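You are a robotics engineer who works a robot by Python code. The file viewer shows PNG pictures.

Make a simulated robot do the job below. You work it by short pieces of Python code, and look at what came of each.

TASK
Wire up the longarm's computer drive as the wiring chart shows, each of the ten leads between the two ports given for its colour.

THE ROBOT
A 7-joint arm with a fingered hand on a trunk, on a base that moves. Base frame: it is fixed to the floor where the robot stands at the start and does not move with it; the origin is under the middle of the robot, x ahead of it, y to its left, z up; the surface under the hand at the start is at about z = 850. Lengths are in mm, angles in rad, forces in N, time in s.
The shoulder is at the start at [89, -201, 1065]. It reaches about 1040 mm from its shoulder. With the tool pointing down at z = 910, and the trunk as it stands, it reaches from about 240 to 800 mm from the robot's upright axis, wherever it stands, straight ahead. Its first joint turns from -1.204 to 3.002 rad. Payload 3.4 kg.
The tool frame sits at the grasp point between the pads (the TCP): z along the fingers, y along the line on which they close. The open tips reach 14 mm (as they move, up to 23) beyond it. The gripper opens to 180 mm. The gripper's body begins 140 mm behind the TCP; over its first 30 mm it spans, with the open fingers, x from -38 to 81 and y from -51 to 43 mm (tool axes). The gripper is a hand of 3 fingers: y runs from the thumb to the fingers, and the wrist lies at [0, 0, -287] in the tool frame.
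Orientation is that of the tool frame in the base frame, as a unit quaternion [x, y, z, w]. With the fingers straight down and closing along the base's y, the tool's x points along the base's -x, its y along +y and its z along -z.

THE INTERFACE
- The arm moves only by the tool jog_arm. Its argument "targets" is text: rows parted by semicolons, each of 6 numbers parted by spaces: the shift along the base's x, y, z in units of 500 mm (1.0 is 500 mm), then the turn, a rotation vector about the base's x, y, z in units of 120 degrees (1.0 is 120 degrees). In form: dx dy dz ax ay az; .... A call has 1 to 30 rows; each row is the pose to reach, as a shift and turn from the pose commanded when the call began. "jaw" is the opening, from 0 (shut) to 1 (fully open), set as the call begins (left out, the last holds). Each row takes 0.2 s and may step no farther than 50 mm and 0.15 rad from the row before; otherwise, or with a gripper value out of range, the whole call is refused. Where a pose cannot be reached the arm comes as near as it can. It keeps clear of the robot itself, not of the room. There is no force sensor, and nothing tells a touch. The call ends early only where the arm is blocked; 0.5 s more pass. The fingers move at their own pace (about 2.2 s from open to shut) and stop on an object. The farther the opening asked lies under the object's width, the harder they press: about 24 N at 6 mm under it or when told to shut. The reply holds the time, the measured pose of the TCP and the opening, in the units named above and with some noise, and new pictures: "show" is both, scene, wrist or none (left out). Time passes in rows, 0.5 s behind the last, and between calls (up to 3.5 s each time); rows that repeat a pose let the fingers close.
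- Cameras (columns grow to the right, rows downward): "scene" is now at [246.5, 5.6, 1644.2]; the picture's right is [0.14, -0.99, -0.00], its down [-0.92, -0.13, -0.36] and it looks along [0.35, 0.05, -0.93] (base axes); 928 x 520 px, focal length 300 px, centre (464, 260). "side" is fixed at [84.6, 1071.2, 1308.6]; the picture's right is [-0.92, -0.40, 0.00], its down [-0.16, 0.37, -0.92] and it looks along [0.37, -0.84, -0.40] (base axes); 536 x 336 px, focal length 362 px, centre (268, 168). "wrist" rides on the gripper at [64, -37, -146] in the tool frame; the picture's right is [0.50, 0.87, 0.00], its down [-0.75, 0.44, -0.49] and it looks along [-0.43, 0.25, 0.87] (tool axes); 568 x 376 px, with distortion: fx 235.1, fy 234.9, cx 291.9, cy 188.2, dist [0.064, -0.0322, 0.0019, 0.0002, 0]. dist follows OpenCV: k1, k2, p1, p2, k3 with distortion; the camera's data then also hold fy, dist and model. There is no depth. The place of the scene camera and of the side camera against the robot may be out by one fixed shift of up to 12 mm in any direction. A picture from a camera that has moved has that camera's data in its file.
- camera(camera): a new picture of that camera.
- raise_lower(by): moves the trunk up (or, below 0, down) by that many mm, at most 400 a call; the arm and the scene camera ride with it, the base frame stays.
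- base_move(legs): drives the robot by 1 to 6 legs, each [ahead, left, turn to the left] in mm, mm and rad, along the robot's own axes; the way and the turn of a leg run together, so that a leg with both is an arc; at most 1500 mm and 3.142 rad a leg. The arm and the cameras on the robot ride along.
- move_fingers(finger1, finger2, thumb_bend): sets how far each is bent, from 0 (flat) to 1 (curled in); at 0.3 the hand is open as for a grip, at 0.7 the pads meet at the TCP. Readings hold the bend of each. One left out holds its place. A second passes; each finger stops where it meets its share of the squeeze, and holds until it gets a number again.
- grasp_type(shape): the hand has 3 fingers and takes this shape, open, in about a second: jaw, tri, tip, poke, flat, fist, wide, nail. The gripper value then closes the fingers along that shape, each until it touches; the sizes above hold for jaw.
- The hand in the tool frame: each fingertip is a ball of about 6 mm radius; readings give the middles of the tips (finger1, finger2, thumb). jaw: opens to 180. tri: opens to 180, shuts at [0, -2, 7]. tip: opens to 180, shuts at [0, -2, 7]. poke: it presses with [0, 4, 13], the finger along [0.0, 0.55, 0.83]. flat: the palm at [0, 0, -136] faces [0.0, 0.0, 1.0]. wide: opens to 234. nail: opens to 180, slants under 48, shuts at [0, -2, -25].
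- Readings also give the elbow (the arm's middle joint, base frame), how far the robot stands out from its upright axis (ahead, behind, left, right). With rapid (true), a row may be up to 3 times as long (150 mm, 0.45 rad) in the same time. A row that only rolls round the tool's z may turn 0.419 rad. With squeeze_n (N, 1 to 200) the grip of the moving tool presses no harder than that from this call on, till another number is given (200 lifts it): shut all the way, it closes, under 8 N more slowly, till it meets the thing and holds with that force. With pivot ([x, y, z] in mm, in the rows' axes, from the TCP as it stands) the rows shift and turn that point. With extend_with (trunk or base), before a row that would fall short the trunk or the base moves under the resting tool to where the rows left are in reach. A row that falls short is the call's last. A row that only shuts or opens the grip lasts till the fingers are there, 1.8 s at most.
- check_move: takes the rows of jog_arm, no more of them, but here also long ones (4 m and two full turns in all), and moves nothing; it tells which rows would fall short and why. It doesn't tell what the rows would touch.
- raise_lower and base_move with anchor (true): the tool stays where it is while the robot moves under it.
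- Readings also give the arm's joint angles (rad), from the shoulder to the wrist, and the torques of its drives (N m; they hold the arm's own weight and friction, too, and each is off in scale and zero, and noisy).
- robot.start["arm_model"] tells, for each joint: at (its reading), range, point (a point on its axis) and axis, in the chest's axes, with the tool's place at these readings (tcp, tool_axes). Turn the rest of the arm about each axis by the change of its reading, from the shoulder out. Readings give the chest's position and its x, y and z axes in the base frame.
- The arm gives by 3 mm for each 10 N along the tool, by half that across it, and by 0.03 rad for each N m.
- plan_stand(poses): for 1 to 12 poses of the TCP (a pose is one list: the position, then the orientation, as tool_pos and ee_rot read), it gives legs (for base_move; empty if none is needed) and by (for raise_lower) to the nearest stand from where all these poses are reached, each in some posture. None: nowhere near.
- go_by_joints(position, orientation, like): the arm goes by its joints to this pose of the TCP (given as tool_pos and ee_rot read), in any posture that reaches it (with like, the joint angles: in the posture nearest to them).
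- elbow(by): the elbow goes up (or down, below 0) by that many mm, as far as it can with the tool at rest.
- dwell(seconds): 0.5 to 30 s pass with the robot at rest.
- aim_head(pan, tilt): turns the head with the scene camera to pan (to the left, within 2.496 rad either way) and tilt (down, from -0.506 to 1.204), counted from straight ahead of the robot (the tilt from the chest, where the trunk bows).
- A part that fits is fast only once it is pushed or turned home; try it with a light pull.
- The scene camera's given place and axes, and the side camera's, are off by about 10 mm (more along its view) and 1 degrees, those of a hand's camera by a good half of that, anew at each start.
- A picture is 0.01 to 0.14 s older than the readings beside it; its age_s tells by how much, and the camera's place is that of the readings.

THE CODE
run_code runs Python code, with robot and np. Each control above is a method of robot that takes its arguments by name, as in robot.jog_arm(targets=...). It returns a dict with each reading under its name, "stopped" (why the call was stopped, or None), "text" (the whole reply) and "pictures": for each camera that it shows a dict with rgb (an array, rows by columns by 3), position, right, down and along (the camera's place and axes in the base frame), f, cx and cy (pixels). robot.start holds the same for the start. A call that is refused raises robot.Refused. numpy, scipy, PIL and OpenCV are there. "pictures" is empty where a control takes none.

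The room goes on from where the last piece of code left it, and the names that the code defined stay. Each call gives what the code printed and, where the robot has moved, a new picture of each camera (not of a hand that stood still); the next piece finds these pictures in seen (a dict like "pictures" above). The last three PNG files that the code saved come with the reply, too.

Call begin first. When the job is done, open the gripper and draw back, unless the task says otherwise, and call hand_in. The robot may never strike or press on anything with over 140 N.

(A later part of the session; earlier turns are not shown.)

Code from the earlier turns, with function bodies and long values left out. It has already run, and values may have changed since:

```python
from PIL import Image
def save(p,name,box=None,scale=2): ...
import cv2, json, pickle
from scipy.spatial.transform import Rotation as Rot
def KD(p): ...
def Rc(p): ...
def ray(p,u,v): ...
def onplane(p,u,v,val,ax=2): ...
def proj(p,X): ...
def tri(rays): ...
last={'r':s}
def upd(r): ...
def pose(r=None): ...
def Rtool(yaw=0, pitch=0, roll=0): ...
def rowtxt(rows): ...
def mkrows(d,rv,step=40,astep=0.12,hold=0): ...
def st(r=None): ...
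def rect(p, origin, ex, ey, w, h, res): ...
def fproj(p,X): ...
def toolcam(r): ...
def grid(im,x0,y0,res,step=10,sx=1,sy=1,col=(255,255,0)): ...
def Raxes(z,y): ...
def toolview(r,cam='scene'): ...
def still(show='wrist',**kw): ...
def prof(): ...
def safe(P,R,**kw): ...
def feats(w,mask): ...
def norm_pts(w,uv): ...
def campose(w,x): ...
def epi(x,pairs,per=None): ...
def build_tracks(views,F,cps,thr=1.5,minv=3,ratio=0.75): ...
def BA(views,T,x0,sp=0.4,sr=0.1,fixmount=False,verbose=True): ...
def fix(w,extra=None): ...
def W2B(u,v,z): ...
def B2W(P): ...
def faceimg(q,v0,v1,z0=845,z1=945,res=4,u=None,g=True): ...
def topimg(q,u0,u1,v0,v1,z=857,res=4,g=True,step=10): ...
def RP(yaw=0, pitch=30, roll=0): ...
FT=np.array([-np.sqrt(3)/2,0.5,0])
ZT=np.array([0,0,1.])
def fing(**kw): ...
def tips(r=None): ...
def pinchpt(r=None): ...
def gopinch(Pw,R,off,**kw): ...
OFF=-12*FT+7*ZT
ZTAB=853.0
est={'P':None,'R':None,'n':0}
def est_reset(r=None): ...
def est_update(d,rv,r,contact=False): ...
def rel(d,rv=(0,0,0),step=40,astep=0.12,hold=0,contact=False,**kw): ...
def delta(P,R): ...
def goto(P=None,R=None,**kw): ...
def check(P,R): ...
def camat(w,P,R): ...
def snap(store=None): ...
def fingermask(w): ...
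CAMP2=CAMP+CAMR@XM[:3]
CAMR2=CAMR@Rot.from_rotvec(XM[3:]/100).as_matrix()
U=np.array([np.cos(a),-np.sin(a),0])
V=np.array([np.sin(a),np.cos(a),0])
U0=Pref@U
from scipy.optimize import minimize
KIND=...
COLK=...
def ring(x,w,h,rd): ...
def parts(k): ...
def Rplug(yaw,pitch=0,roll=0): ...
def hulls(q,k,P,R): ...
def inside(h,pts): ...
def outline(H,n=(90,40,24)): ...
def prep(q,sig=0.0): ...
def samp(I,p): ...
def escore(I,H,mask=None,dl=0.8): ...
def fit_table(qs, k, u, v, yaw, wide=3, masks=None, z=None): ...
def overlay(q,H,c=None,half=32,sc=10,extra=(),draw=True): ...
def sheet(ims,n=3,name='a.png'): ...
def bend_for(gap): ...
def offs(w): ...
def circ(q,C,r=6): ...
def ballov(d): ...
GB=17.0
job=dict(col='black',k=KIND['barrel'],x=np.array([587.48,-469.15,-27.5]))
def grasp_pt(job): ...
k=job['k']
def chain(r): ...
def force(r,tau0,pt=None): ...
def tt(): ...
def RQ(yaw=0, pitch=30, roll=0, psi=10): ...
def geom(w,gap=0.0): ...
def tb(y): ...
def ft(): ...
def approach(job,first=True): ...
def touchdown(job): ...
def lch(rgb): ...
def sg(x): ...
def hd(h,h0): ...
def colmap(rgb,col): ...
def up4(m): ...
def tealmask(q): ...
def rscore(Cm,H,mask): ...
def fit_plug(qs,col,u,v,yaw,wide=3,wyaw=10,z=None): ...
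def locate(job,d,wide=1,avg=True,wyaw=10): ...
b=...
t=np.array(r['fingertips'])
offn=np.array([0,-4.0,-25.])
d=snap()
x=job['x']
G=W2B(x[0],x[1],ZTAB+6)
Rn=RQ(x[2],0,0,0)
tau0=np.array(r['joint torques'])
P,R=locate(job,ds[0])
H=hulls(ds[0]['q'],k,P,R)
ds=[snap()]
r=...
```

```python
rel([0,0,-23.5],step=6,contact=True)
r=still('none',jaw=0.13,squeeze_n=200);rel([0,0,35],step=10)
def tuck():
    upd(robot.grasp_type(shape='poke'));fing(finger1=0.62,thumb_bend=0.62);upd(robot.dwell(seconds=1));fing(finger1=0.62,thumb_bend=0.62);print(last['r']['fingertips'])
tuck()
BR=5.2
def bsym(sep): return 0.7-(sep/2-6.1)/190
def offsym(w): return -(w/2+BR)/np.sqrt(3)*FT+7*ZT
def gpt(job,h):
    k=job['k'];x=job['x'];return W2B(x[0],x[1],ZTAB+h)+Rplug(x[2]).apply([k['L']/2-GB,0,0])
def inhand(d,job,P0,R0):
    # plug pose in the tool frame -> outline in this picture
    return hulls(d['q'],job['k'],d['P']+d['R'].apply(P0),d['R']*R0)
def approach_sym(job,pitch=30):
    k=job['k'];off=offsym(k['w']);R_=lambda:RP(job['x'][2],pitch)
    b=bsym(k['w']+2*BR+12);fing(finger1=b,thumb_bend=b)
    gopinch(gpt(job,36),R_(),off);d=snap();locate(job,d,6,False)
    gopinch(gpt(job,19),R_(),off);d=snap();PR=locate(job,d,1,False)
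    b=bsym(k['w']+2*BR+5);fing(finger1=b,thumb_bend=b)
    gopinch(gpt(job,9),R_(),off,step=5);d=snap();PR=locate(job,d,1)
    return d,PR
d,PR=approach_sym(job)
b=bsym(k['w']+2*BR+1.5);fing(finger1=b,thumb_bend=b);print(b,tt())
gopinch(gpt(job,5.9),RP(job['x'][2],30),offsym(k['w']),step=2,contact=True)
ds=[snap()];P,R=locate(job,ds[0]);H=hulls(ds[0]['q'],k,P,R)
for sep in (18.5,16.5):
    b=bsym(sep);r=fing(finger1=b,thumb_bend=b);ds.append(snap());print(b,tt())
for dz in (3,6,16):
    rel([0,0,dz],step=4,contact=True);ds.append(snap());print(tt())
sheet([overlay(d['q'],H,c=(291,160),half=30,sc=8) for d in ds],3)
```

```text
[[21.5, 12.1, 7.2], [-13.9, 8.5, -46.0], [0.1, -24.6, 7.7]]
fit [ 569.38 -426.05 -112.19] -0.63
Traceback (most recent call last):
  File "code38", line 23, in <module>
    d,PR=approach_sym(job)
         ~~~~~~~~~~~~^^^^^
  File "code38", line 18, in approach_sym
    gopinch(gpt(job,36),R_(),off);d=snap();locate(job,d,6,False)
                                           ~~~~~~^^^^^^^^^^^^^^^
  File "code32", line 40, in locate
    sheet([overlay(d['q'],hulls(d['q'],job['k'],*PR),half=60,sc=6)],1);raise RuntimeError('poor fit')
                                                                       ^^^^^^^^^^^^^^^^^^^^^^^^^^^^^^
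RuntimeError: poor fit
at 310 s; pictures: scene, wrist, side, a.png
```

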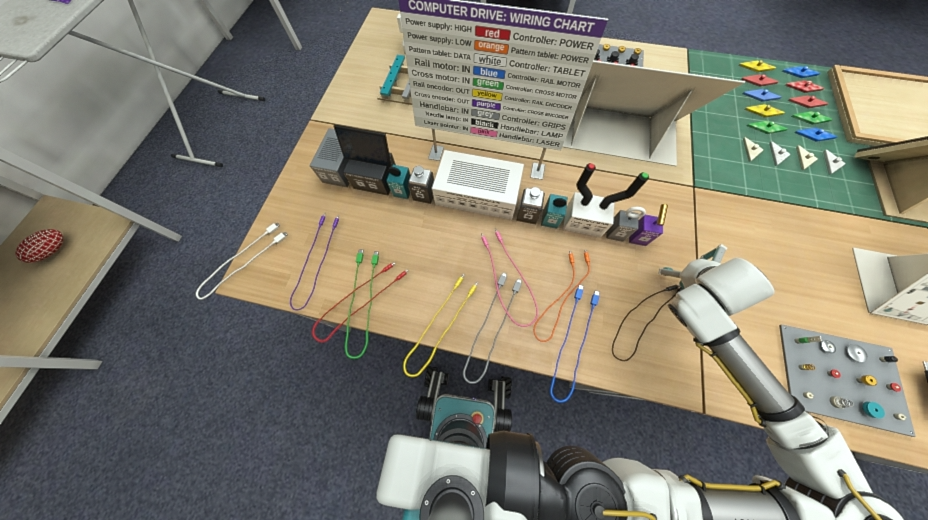

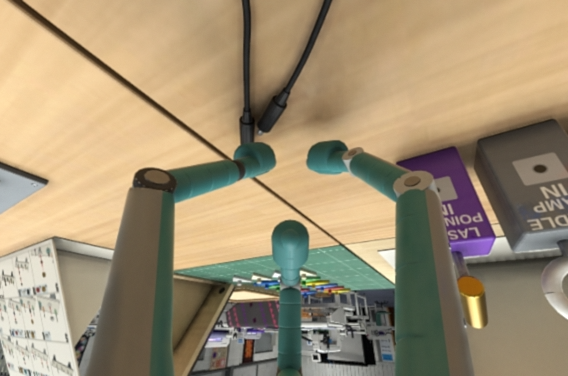

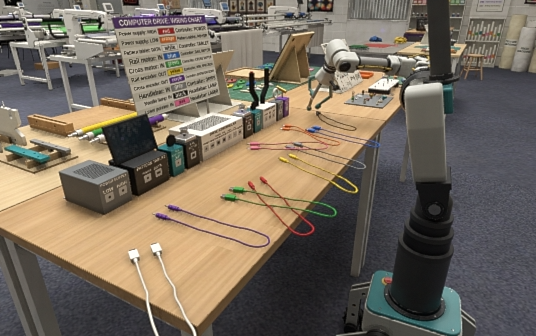

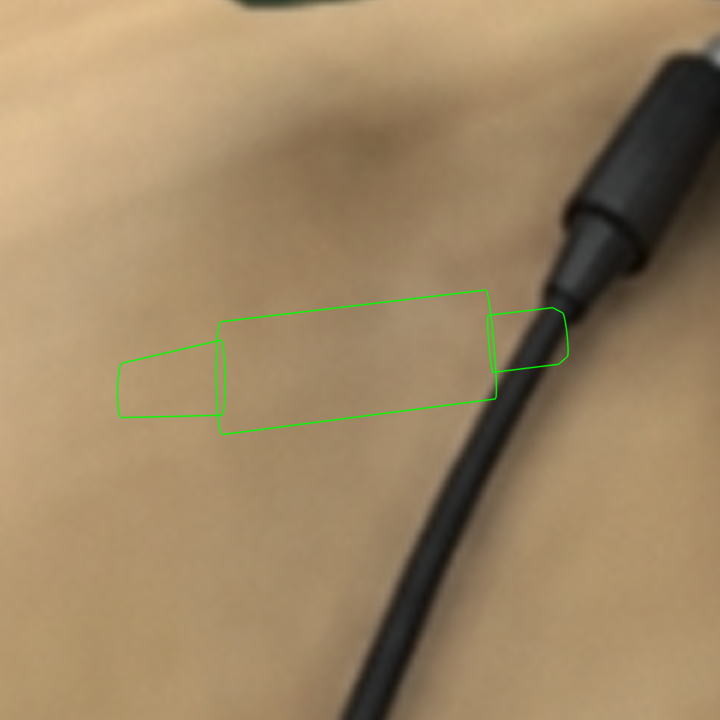

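```python
rel([0,0,15])
gopinch(W2B(600,-470,910),RP(-35,-5),OFF);d=snap()
save(topimg(d['q'],510,630,-530,-410,z=858.2,res=6),'a.png',None,1)
```

```text
at 313 s; pictures: scene, wrist, side, a.png
```

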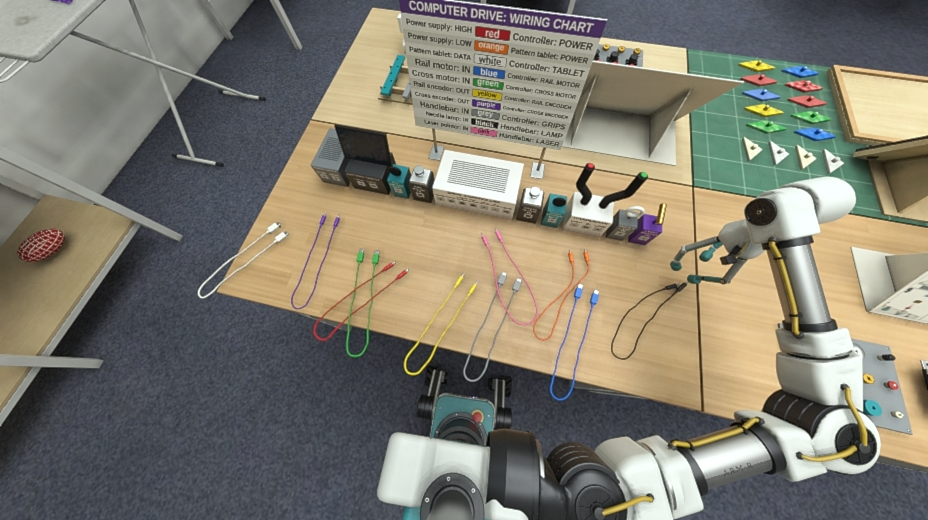

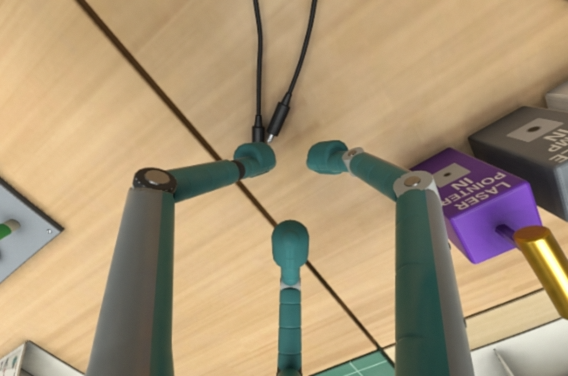

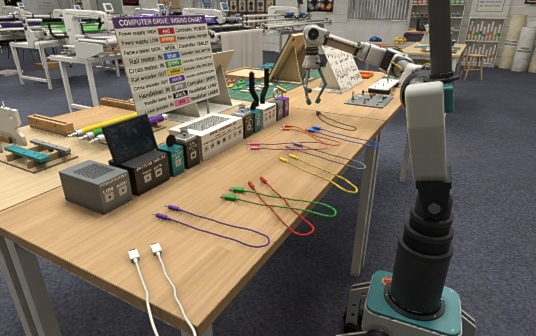

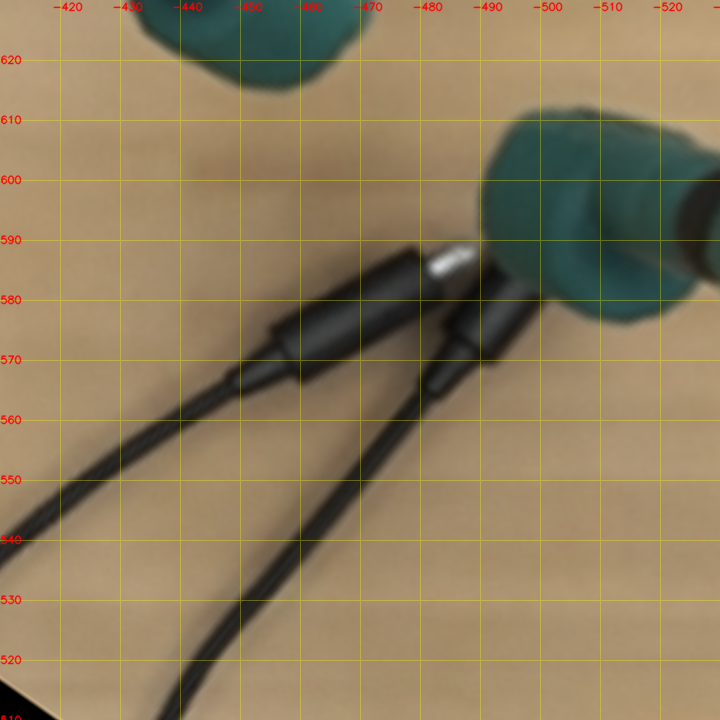

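```python
job['x']=np.array([577,-469,-59.]);locate(job,d,2,False)
d,PR=approach_sym(job)
b=bsym(k['w']+2*BR+1.5);fing(finger1=b,thumb_bend=b);print(b,tt())
gopinch(gpt(job,5.9),RP(job['x'][2],30),offsym(k['w']),step=2,contact=True);st()
ds=[snap()];P,R=locate(job,ds[0]);H=hulls(ds[0]['q'],k,P,R)
for sep in (18.5,16.5):
    b=bsym(sep);r=fing(finger1=b,thumb_bend=b);ds.append(snap());print(b,tt())
for dz in (3,6,16):
    rel([0,0,dz],step=4,contact=True);ds.append(snap());print(tt())
sheet([overlay(d['q'],H,c=(291,160),half=30,sc=8) for d in ds],3)
```

```text
fit [ 577.41 -469.12  -59.54] 0.65
fit [ 577.13 -469.14  -60.2 ] 0.73
fit [ 577.1  -469.47  -60.13] 0.75
fit [ 576.11 -468.84  -59.85] 0.74
0.6731578947368421 [[-7.0, 11.9, 7.9], [-7.0, -11.3, 7.1]]
t 321.1 pos [529.3, -521.1, 867.3] q [0.716, 0.649, -0.08, 0.245] w 8.0 J [1.758, 1.454, -1.515, 2.269, 1.093, -1.787, 0.85] base [2.1, -1.4, 0.002] elbow [159.2, -577.5, 1079.6]
fit [ 576.77 -467.8   -58.96] 0.76
0.6834210526315789 [[-4.1, 7.2, 6.5], [-6.9, -12.5, 7.0]]
0.6886842105263158 [[-11.3, 11.0, 7.0], [-4.4, -7.8, 8.7]]
[[-12.2, 9.7, 7.2], [-4.4, -7.8, 8.7]]
[[-5.1, 9.8, 7.7], [-2.5, -5.0, 7.9]]
[[-6.2, 9.9, 7.2], [-2.5, -5.0, 7.9]]
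at 329 s; pictures: scene, wrist, side, a.png
```

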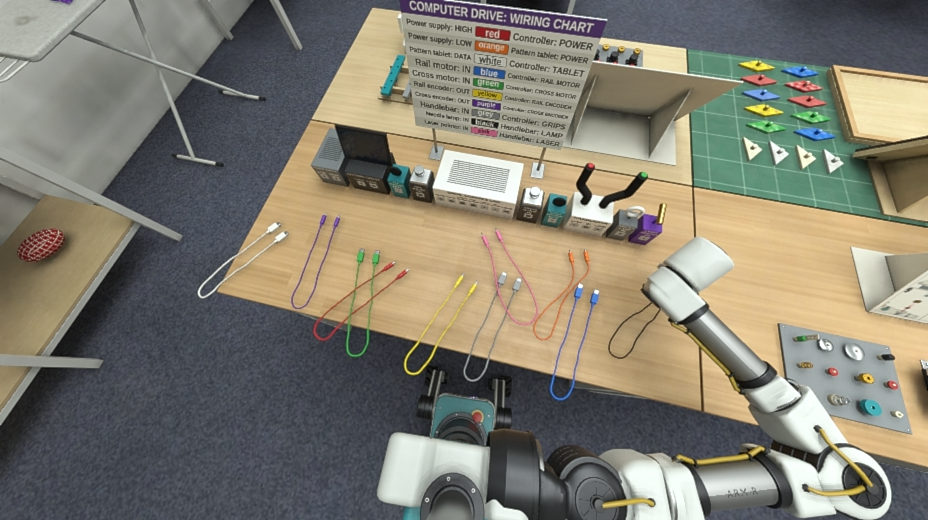

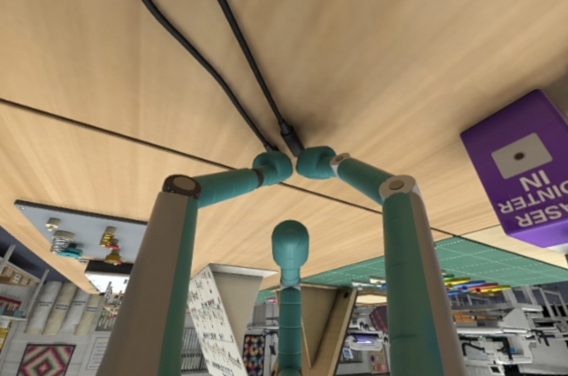

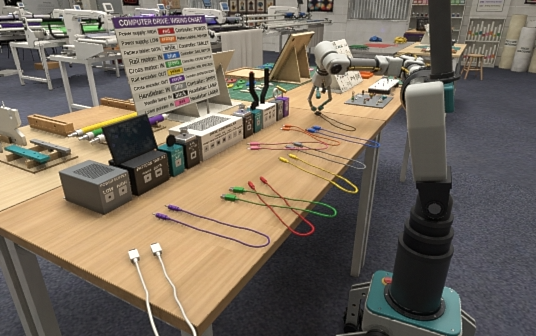

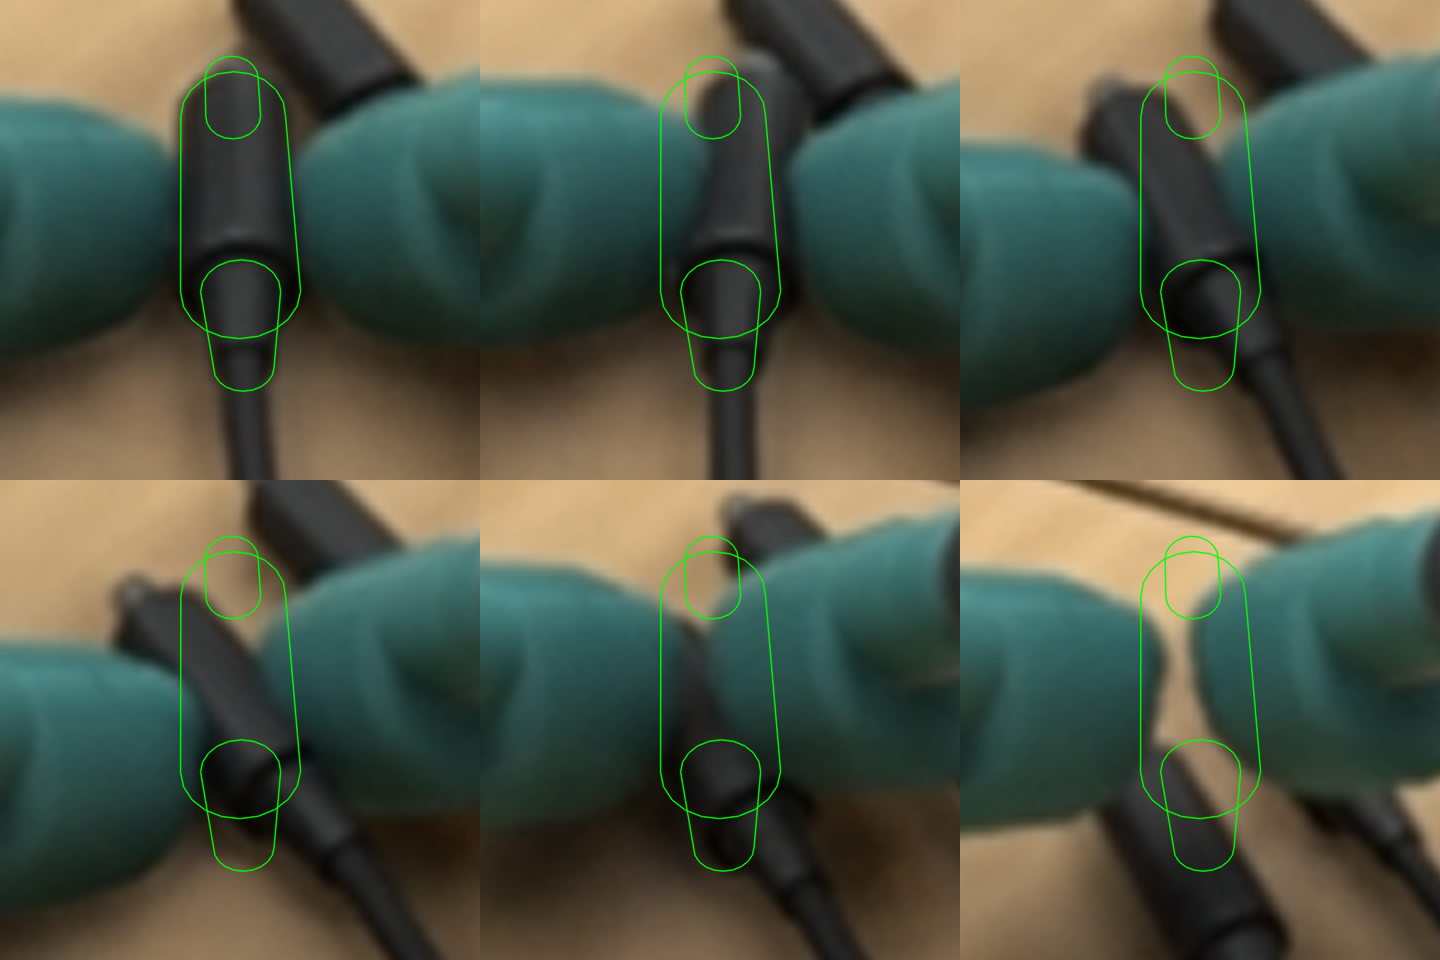

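```python
def find(q,col,u0,u1,v0,v1,z=None):
    k=KIND[COLK[col]];z=ZTAB+k['h']/2 if z is None else z;res=2
    im=rect(q,W2B(u1,v1,z),-V,-U,v1-v0,u1-u0,res)
    valid=im.sum(2)>0
    m=((colmap(im,col)>.5)&valid).astype(np.uint8)
    mo=cv2.morphologyEx(m,cv2.MORPH_OPEN,cv2.getStructuringElement(cv2.MORPH_ELLIPSE,(16,16)))
    n,lab,stt,cen=cv2.connectedComponentsWithStats(mo);out=[]
    for i in range(1,n):
        A=stt[i,4]/res**2
        if A<120 or A>1400: continue
        ys,xs=np.nonzero(lab==i);p=np.c_[u1-ys/res,v1-xs/res];c=p.mean(0)
        e=np.linalg.eigh(np.cov(p.T))[1][:,1];an=np.degrees(np.arctan2(e[1],e[0]))
        fits=[fit_plug([q],col,c[0],c[1],(an+g+180)%360-180,wide=3,wyaw=10,z=z) for g in(0,180)]
        x,PR,sc_=max(fits,key=lambda f:f[2])
        if sc_>0.3: out.append((x,PR,sc_))
    return out
def show_found(q,col,fs,u0,u1,v0,v1,res=5,name='a.png'):
    k=KIND[COLK[col]];z=ZTAB+k['h']/2
    im=topimg(q,u0,u1,v0,v1,z=z,res=res,step=10 if res>=4 else 20)
    for x,(P,R),sc_ in fs:
        print(col,x,round(float(sc_),2))
        a_=B2W(P+R.apply([-28,0,0]));b_=B2W(P+R.apply([k['Lt'],0,0]))
        cv2.arrowedLine(im,(int((v1-a_[1])*res),int((u1-a_[0])*res)),(int((v1-b_[1])*res),int((u1-b_[0])*res)),(0,255,255),1,cv2.LINE_AA)
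    if name: Image.fromarray(im).save(name)
    return im
rel([0,0,60])
gopinch(W2B(570,-470,945),RP(-35,0),OFF)
upd(robot.grasp_type(shape='jaw'));still('none',jaw=0.7)
goto(W2B(575,-470,900),RP(-35,-5));d=snap()
fs=find(d['q'],'black',510,640,-540,-400);show_found(d['q'],'black',fs,510,640,-540,-400);
```

```text
black [ 579.92 -496.21  -35.67] 0.75
black [ 578.53 -468.95  -38.79] 0.7
at 335 s; pictures: scene, wrist, side, a.png
```

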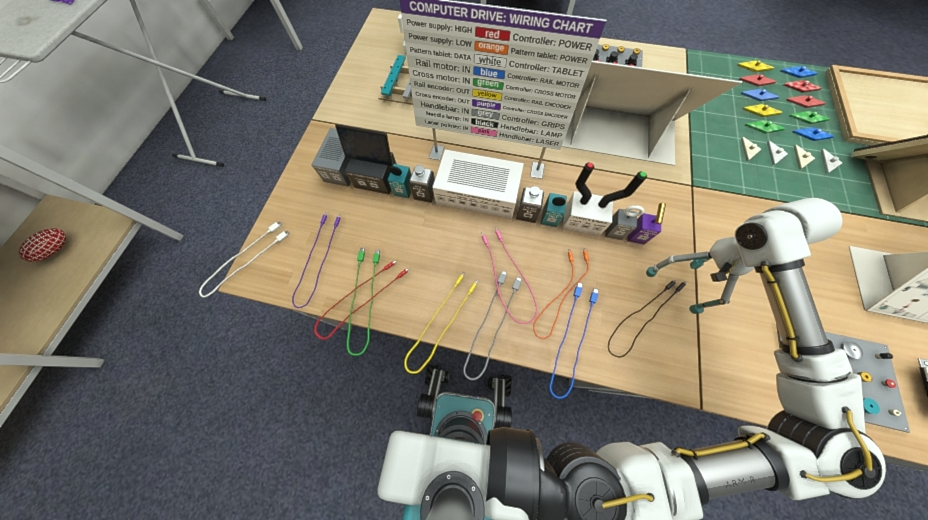

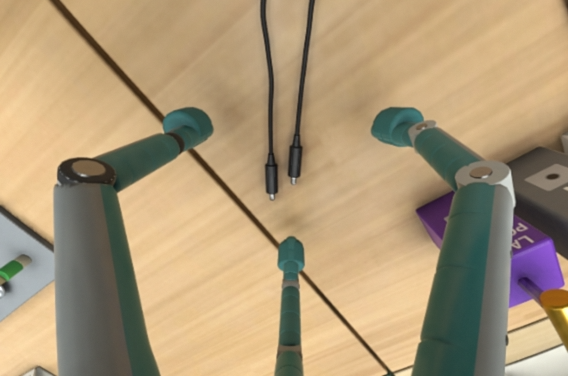

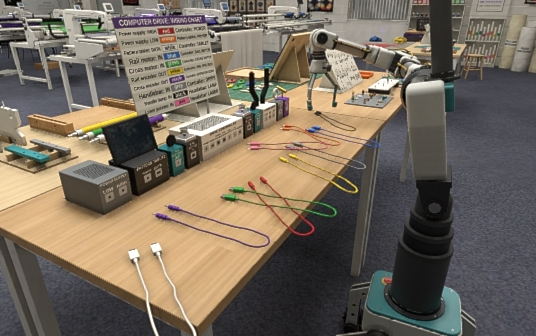

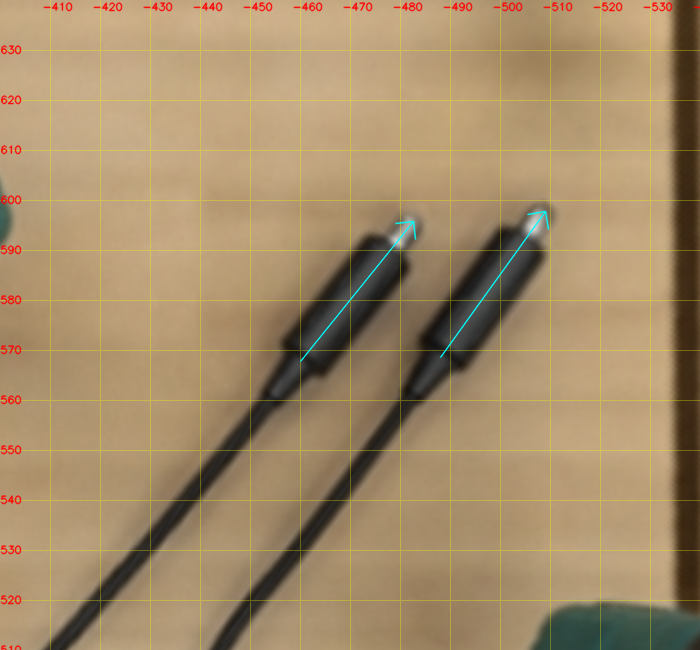

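```python
job['x']=np.array([578.53,-468.95,-38.79])
def mid(job,h,back=14):
    x=job['x'];return W2B(x[0],x[1],ZTAB+h)+Rplug(x[2]).apply([14-back,0,0])
offj=np.array([0,-4.0,7.])
r=still('none',jaw=0.11);print(r['fingertips'])
gopinch(mid(job,22),RQ(job['x'][2],0,0,0),offj);d=snap();locate(job,d,1)
gopinch(mid(job,9),RQ(job['x'][2],0,0,0),offj,step=5)
gopinch(mid(job,4.8),RQ(job['x'][2],0,0,0),offj,step=2,contact=True)
ds=[snap()];print(last['r']['fingertips']);P,R=locate(job,ds[0]);H=hulls(ds[0]['q'],k,P,R)
r=still('none',jaw=0,squeeze_n=5);ds.append(snap());print(last['r']['width'],last['r']['fingertips'])
rel([0,0,20],step=6,contact=True);ds.append(snap());print(last['r']['width'],last['r']['fingertips'])
upd(robot.dwell(seconds=8));ds.append(snap());print(last['r']['width'],last['r']['fingertips'])
r=still('none',jaw=0,squeeze_n=24);ds.append(snap());print(last['r']['width'],last['r']['fingertips'])
upd(robot.dwell(seconds=8));ds.append(snap());print(last['r']['width'],last['r']['fingertips'])
sheet([overlay(d['q'],H,half=34,sc=7) for d in ds],3)
```

```text
[[12.8, 7.2, 7.0], [-13.3, 7.3, 7.8], [-0.5, -16.0, 6.5]]
fit [ 578.71 -468.49  -38.47] 0.64
[[13.7, 7.7, 6.8], [-13.7, 7.4, 7.7], [-0.5, -16.0, 6.5]]
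fit [ 578.77 -467.59  -40.65] 0.62
11.3 [[4.7, 5.3, 7.5], [-6.7, 4.7, 5.8], [0.1, -15.0, 6.6]]
12.4 [[4.2, 4.1, 6.1], [-7.1, 4.2, 5.1], [-0.4, -15.6, 7.4]]
12.5 [[4.2, 4.1, 6.1], [-7.1, 4.2, 5.1], [-0.4, -15.6, 7.4]]
0.0 [[-15.1, 2.0, 1.6], [-2.0, -14.0, 3.5], [0.0, 3.8, 3.9]]
0.0 [[-15.1, 2.0, 1.6], [-2.0, -14.0, 3.5], [0.0, 3.8, 3.9]]
at 364 s; pictures: scene, wrist, side, a.png
```

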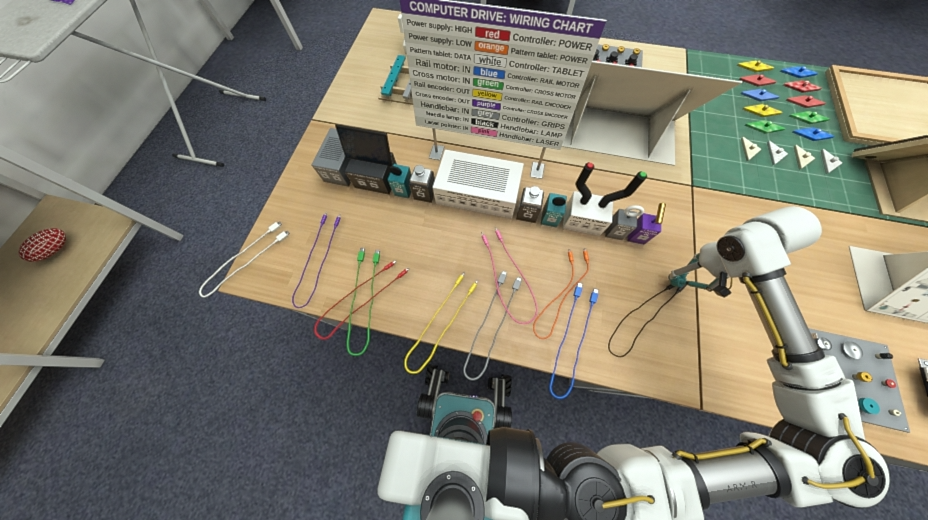

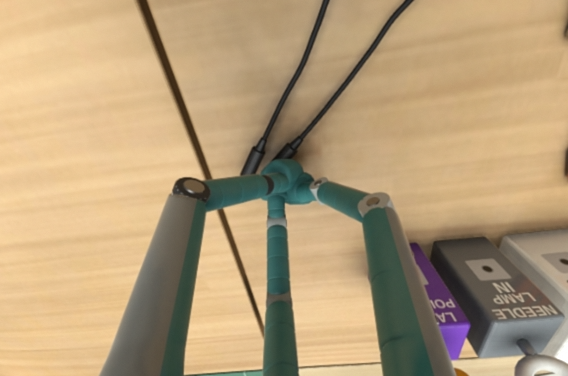

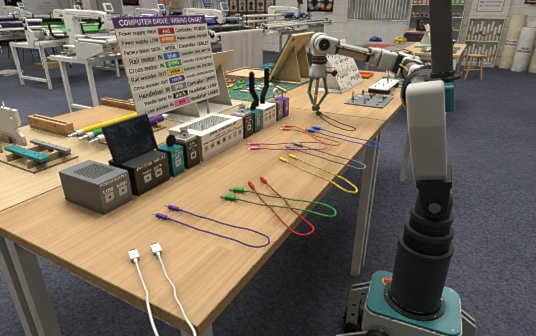

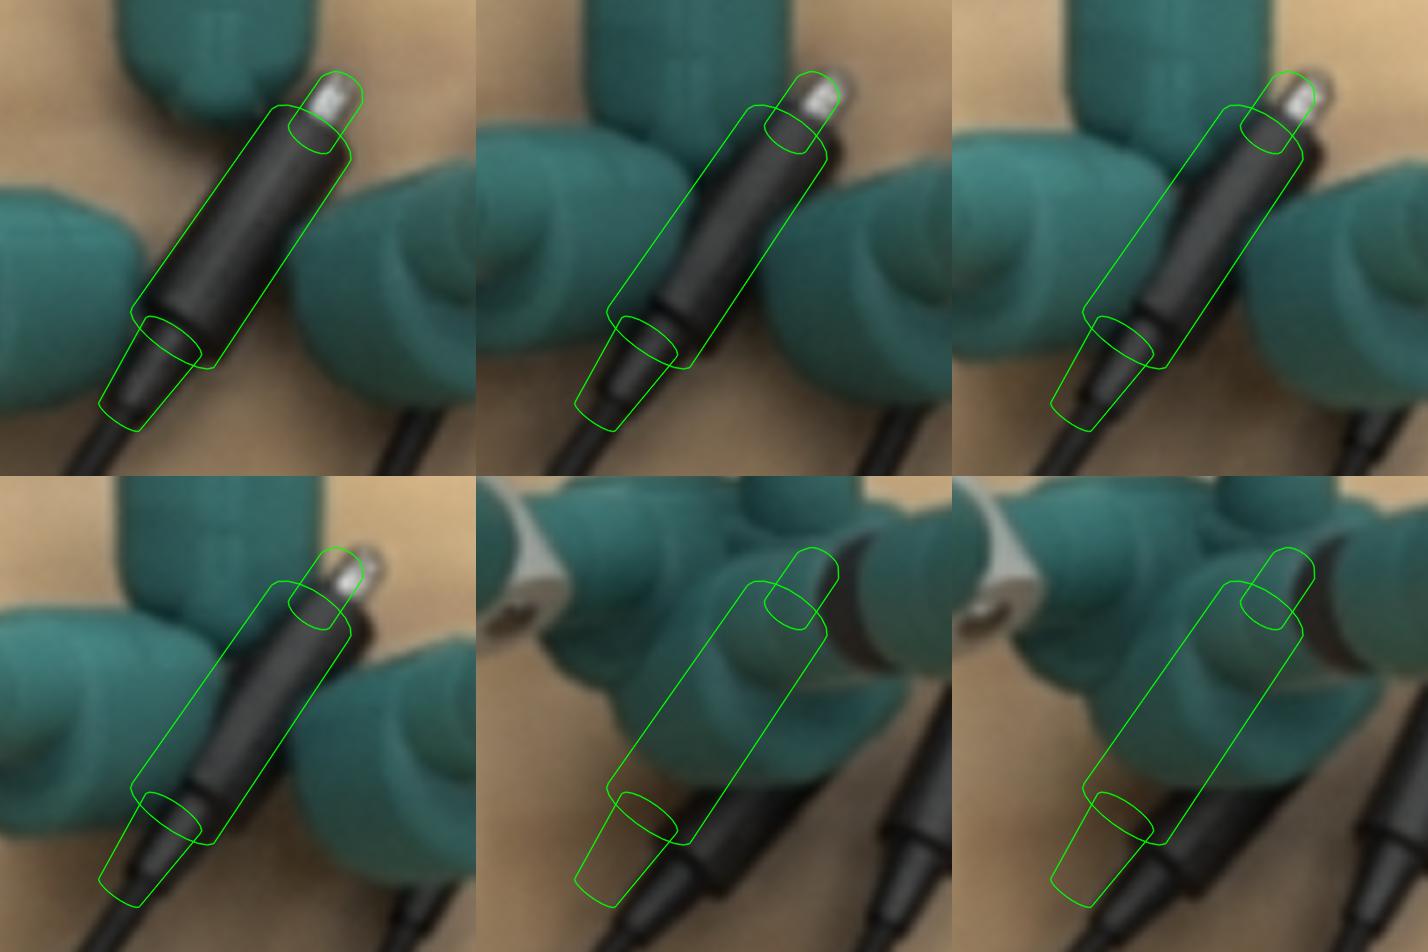

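```python
rel([0,0,40]);r=still('none',jaw=0.7,squeeze_n=5);upd(robot.dwell(seconds=3));print(last['r']['fingertips'])
goto(W2B(575,-470,900),RP(-35,-5));d=snap()
fs=find(d['q'],'black',510,640,-540,-400);show_found(d['q'],'black',fs,510,640,-540,-400);
```

```text
[[60.4, 33.8, 7.0], [-59.4, 35.4, 7.1], [-0.2, -70.3, 7.5]]
black [ 578.11 -498.28  -35.56] 0.74
black [ 577.66 -473.84  -49.28] 0.73
at 372 s; pictures: scene, wrist, side, a.png
```

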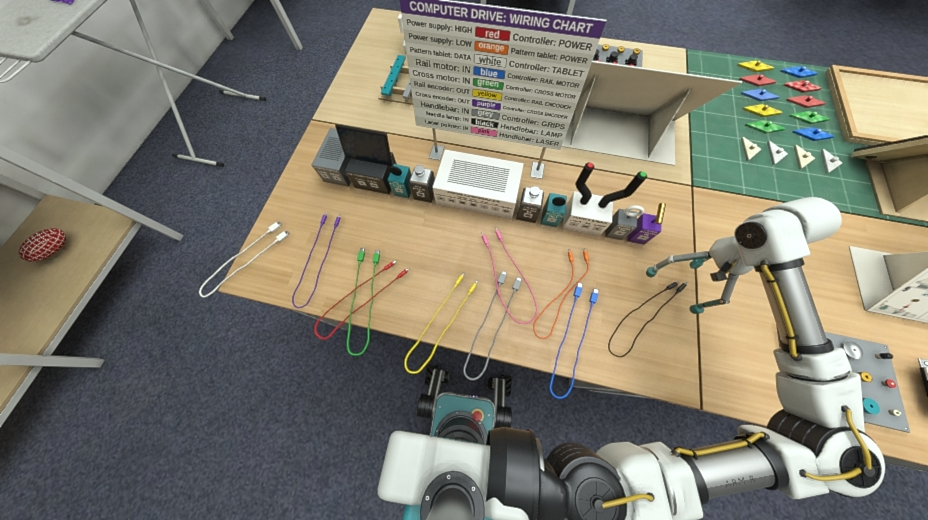

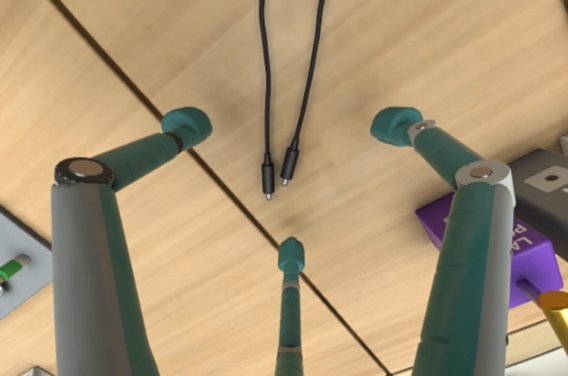

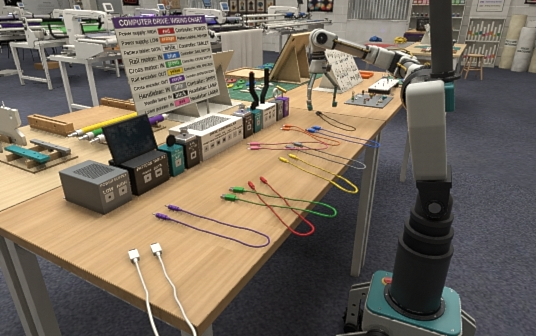

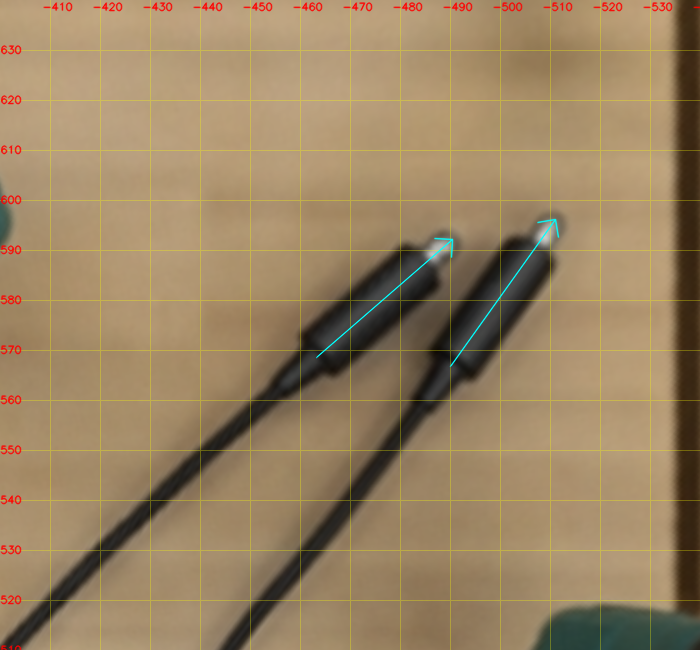

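```python
job['x']=np.array([577.66,-473.84,-49.28])
TILT=20;BACK=19
def ft3(): return last['r']['fingertips']
def preset(w,extra=2.6):
    yt=3.8-(w+10)-extra
    fing(finger1=0.66,finger2=0.66,thumb_bend=tb(yt-5));fing(finger1=0.695,finger2=0.695,thumb_bend=tb(yt));print(ft3())
def off3(w): return np.array([0,3.8-5-w/2-1.1,7.])
preset(k['w']);off=off3(k['w']);roll=3
R_=lambda:RQ(job['x'][2],TILT,roll,0)
gopinch(mid(job,30,BACK),R_(),off);d=snap();locate(job,d,2)
gopinch(mid(job,17,BACK),R_(),off);d=snap();locate(job,d,1)
t=np.array(ft3());low=min((R_().apply(t-off))[:,2]);print(R_().apply(t-off)[:,2])
gopinch(mid(job,5.5-low,BACK),R_(),off,step=3,contact=True)
ds=[snap()];print(ft3());P,R=locate(job,ds[0]);H=hulls(ds[0]['q'],k,P,R)
r=fing(finger1=0.71,finger2=0.71,thumb_bend=0.70);ds.append(snap());print(ft3(),last['r']['bend'])
rel([0,0,4],step=4,contact=True);ds.append(snap());print(ft3())
rel([0,0,12],step=6,contact=True);ds.append(snap());print(ft3())
upd(robot.dwell(seconds=6));ds.append(snap());print(ft3())
sheet([overlay(d['q'],H,half=34,sc=7) for d in ds],3)
```

```text
[[23.1, 14.7, 8.9], [-25.4, 13.9, 8.6], [0.3, -24.3, 7.9]]
fit [ 577.46 -473.07  -49.02] 0.7
fit [ 577.54 -472.34  -48.88] 0.59
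[-2.52  3.62 -1.26]
[[8.6, 4.1, 7.2], [-7.7, 4.1, 6.6], [0.0, -20.9, 7.6]]
fit [ 578.31 -472.35  -48.77] 0.65
[[4.8, 4.3, 7.2], [-4.6, 3.2, 7.1], [0.4, -16.6, 8.7]] [0.7, 0.7, 0.67]
[[4.8, 4.3, 7.2], [-4.6, 4.0, 7.4], [0.4, -16.6, 8.7]]
[[6.2, 2.7, 6.8], [-4.6, 4.0, 7.4], [0.4, -16.6, 8.7]]
[[6.2, 2.7, 6.8], [-4.6, 4.0, 7.4], [0.4, -16.6, 8.7]]
at 390 s; pictures: scene, wrist, side, a.png
```

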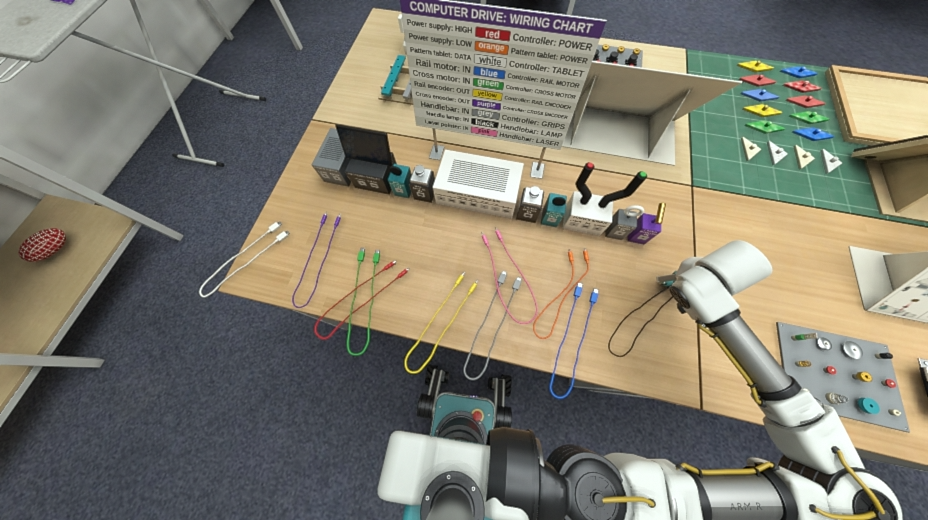

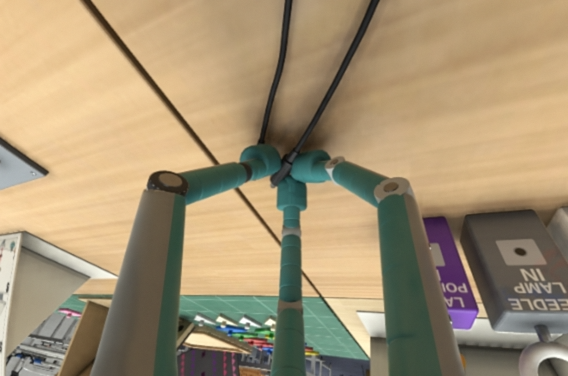

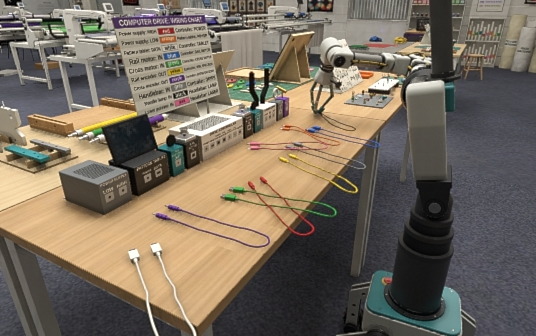

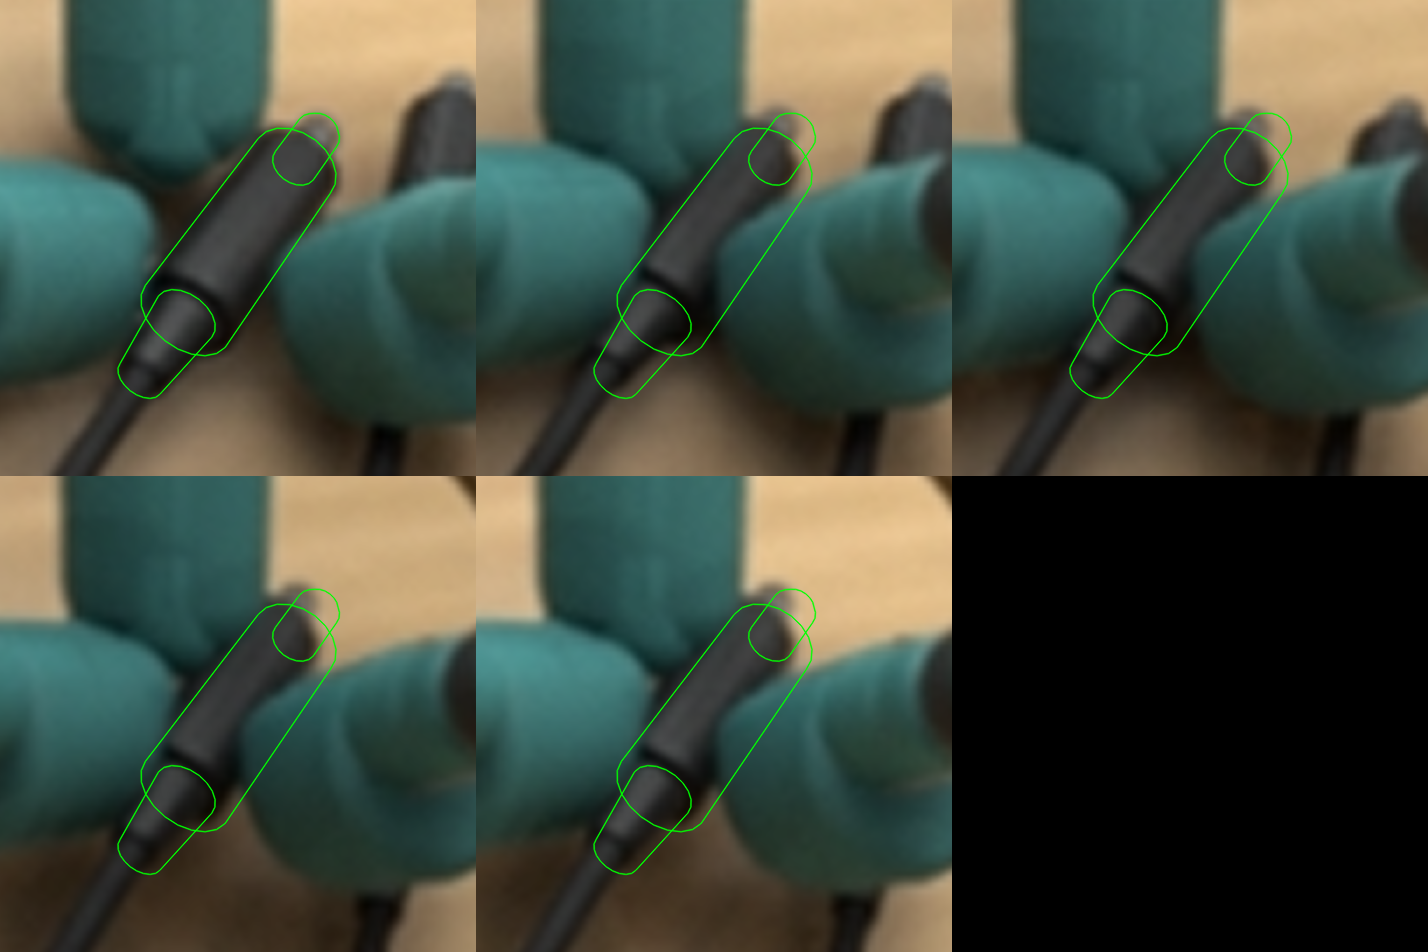

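```python
def tq(w):   # camera in the tool frame
    q=dict(w);q['position']=CAMP2.copy();q['right'],q['down'],q['along']=CAMR2.T;return q
def fit_hand(job,ws,P0,R0,sp=1.5,spitch=2.0,syaw=4.0,sdepth=0.4):
    k=job['k'];qs=[tq(w) for w in ws]
    masks=[tealmask(q) for q in qs];Cs=[up4(colmap(q['rgb'],job['col'])) for q in qs];Is=[prep(q) for q in qs]
    piv=P0+R0.apply([-BACK,0,0]);dv=piv-CAMP2;dv/=np.linalg.norm(dv)
    e1=np.cross(dv,[0,0,1.]);e1/=np.linalg.norm(e1);e2=np.cross(dv,e1)
    def PR(x):
        R=R0*Rot.from_euler('zy',[x[3]*2,-x[4]*2],degrees=True)
        return piv+x[0]*e1+x[1]*e2+x[2]*dv+R.apply([BACK,0,0]),R
    def f(x):
        H=hulls(qs[0],k,*PR(x))
        sc_=np.mean([escore(I,H,m,0.7)+1.5*rscore(C,H,m) for I,C,m in zip(Is,Cs,masks)])
        return -sc_+0.03*((x[0]/sp)**2+(x[1]/sp)**2+(x[2]/sdepth)**2+(x[3]*2/syaw)**2+(x[4]*2/spitch)**2)
    best=None
    for x0 in (np.zeros(5),np.array([.7,0,0,0,0]),np.array([-.7,0,0,0,0]),np.array([0,.7,0,0,0]),np.array([0,-.7,0,0,0])):
        r_=minimize(f,x0,method='Nelder-Mead',options=dict(initial_simplex=x0+np.vstack([np.zeros(5),np.eye(5)*0.6]),xatol=.03,fatol=1e-4))
        if best is None or r_.fun<best.fun: best=r_
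    x=best.x;H=hulls(qs[0],k,*PR(x));rs=np.mean([rscore(C,H,m) for C,m in zip(Cs,masks)])
    print('hand fit: shift',x[:3],'yaw,pitch',x[3:]*2,'score %.2f %.2f'%(-best.fun,rs))
    return (*PR(x),rs)
def totool(d,P,R): return d['R'].inv().apply(P-d['P']),d['R'].inv()*R
P,R=locate(job,ds[1],avg=False);Pin,Rin=totool(ds[1],P,R);print(Pin,Rin.as_matrix())
Pin,Rin,_=fit_hand(job,[x['w'] for x in ds[3:]],Pin,Rin);job['Pin'],job['Rin']=Pin,Rin
def tip_in(job): return job['Pin']+job['Rin'].apply([job['k']['Lt'],0,0])
def tip_to(job,u,v,z,yaw=0,pitch=0,roll=0,fn=None,**kw):
    R=Rplug(yaw,pitch,roll)*job['Rin'].inv()
    return (fn or safe)(W2B(u,v,z)-R.apply(tip_in(job)),R,**kw)
def tipw(job): return B2W(est['P']+est['R'].apply(tip_in(job)))
PORT={'lampIN':-313.3,'hbLAMP':-251.7,'hbIN':-218.6,'hbLASER':-185.4,'laserIN':-378.0,'cencOUT':-122.5,'cmotIN':-53.5,'GRIPS':10.5,'cRAILENC':43.7,'cCROSSENC':76.8,'cRAILMOT':110,'cCROSSMOT':143.2,'cTABLET':176.3,'cPOWER':209.5,'rmotIN':273.5}
PORT={n:v-2.07 for n,v in PORT.items()}
ZP=891.0
rel([0,0,20],step=10)
tip_to(job,620,-400,900,-20,step=20);e1=snap()
tip_to(job,U0-25,PORT['lampIN'],ZP,step=15);e2=snap();st();print(ft3())
Pin,Rin,_=fit_hand(job,[e1['w'],e2['w']],Pin,Rin)
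H=hulls(tq(e2['w']),k,Pin,Rin)
sheet([overlay(d['q'],H,half=40,sc=8) for d in (ds[1],ds[4],e1,e2)],2)
```

```text
fit [ 579.81 -471.5   -47.79] 0.41
[-17.26  -4.78  16.38] [[-0.94  0.04 -0.34]
 [ 0.02  1.    0.05]
 [ 0.34  0.04 -0.94]]
hand fit: shift [-0.02 -0.07  0.01] yaw,pitch [ 1.37 -1.31] score 5.20 0.44
t 394.2 pos [601.2, -369.1, 899.8] q [0.074, 0.98, 0.014, 0.185] w 5.1 J [1.742, 1.339, -1.325, 2.21, 1.403, -1.508, -0.559] base [2.1, -1.4, 0.002] elbow [196.8, -568.1, 1085.9]
[[6.2, 2.7, 6.8], [-4.6, 4.0, 7.4], [0.4, -16.6, 8.7]]
hand fit: shift [-0.   -0.03 -0.02] yaw,pitch [0.08 0.01] score 5.35 0.39
at 394 s; pictures: scene, wrist, side, a.png
```

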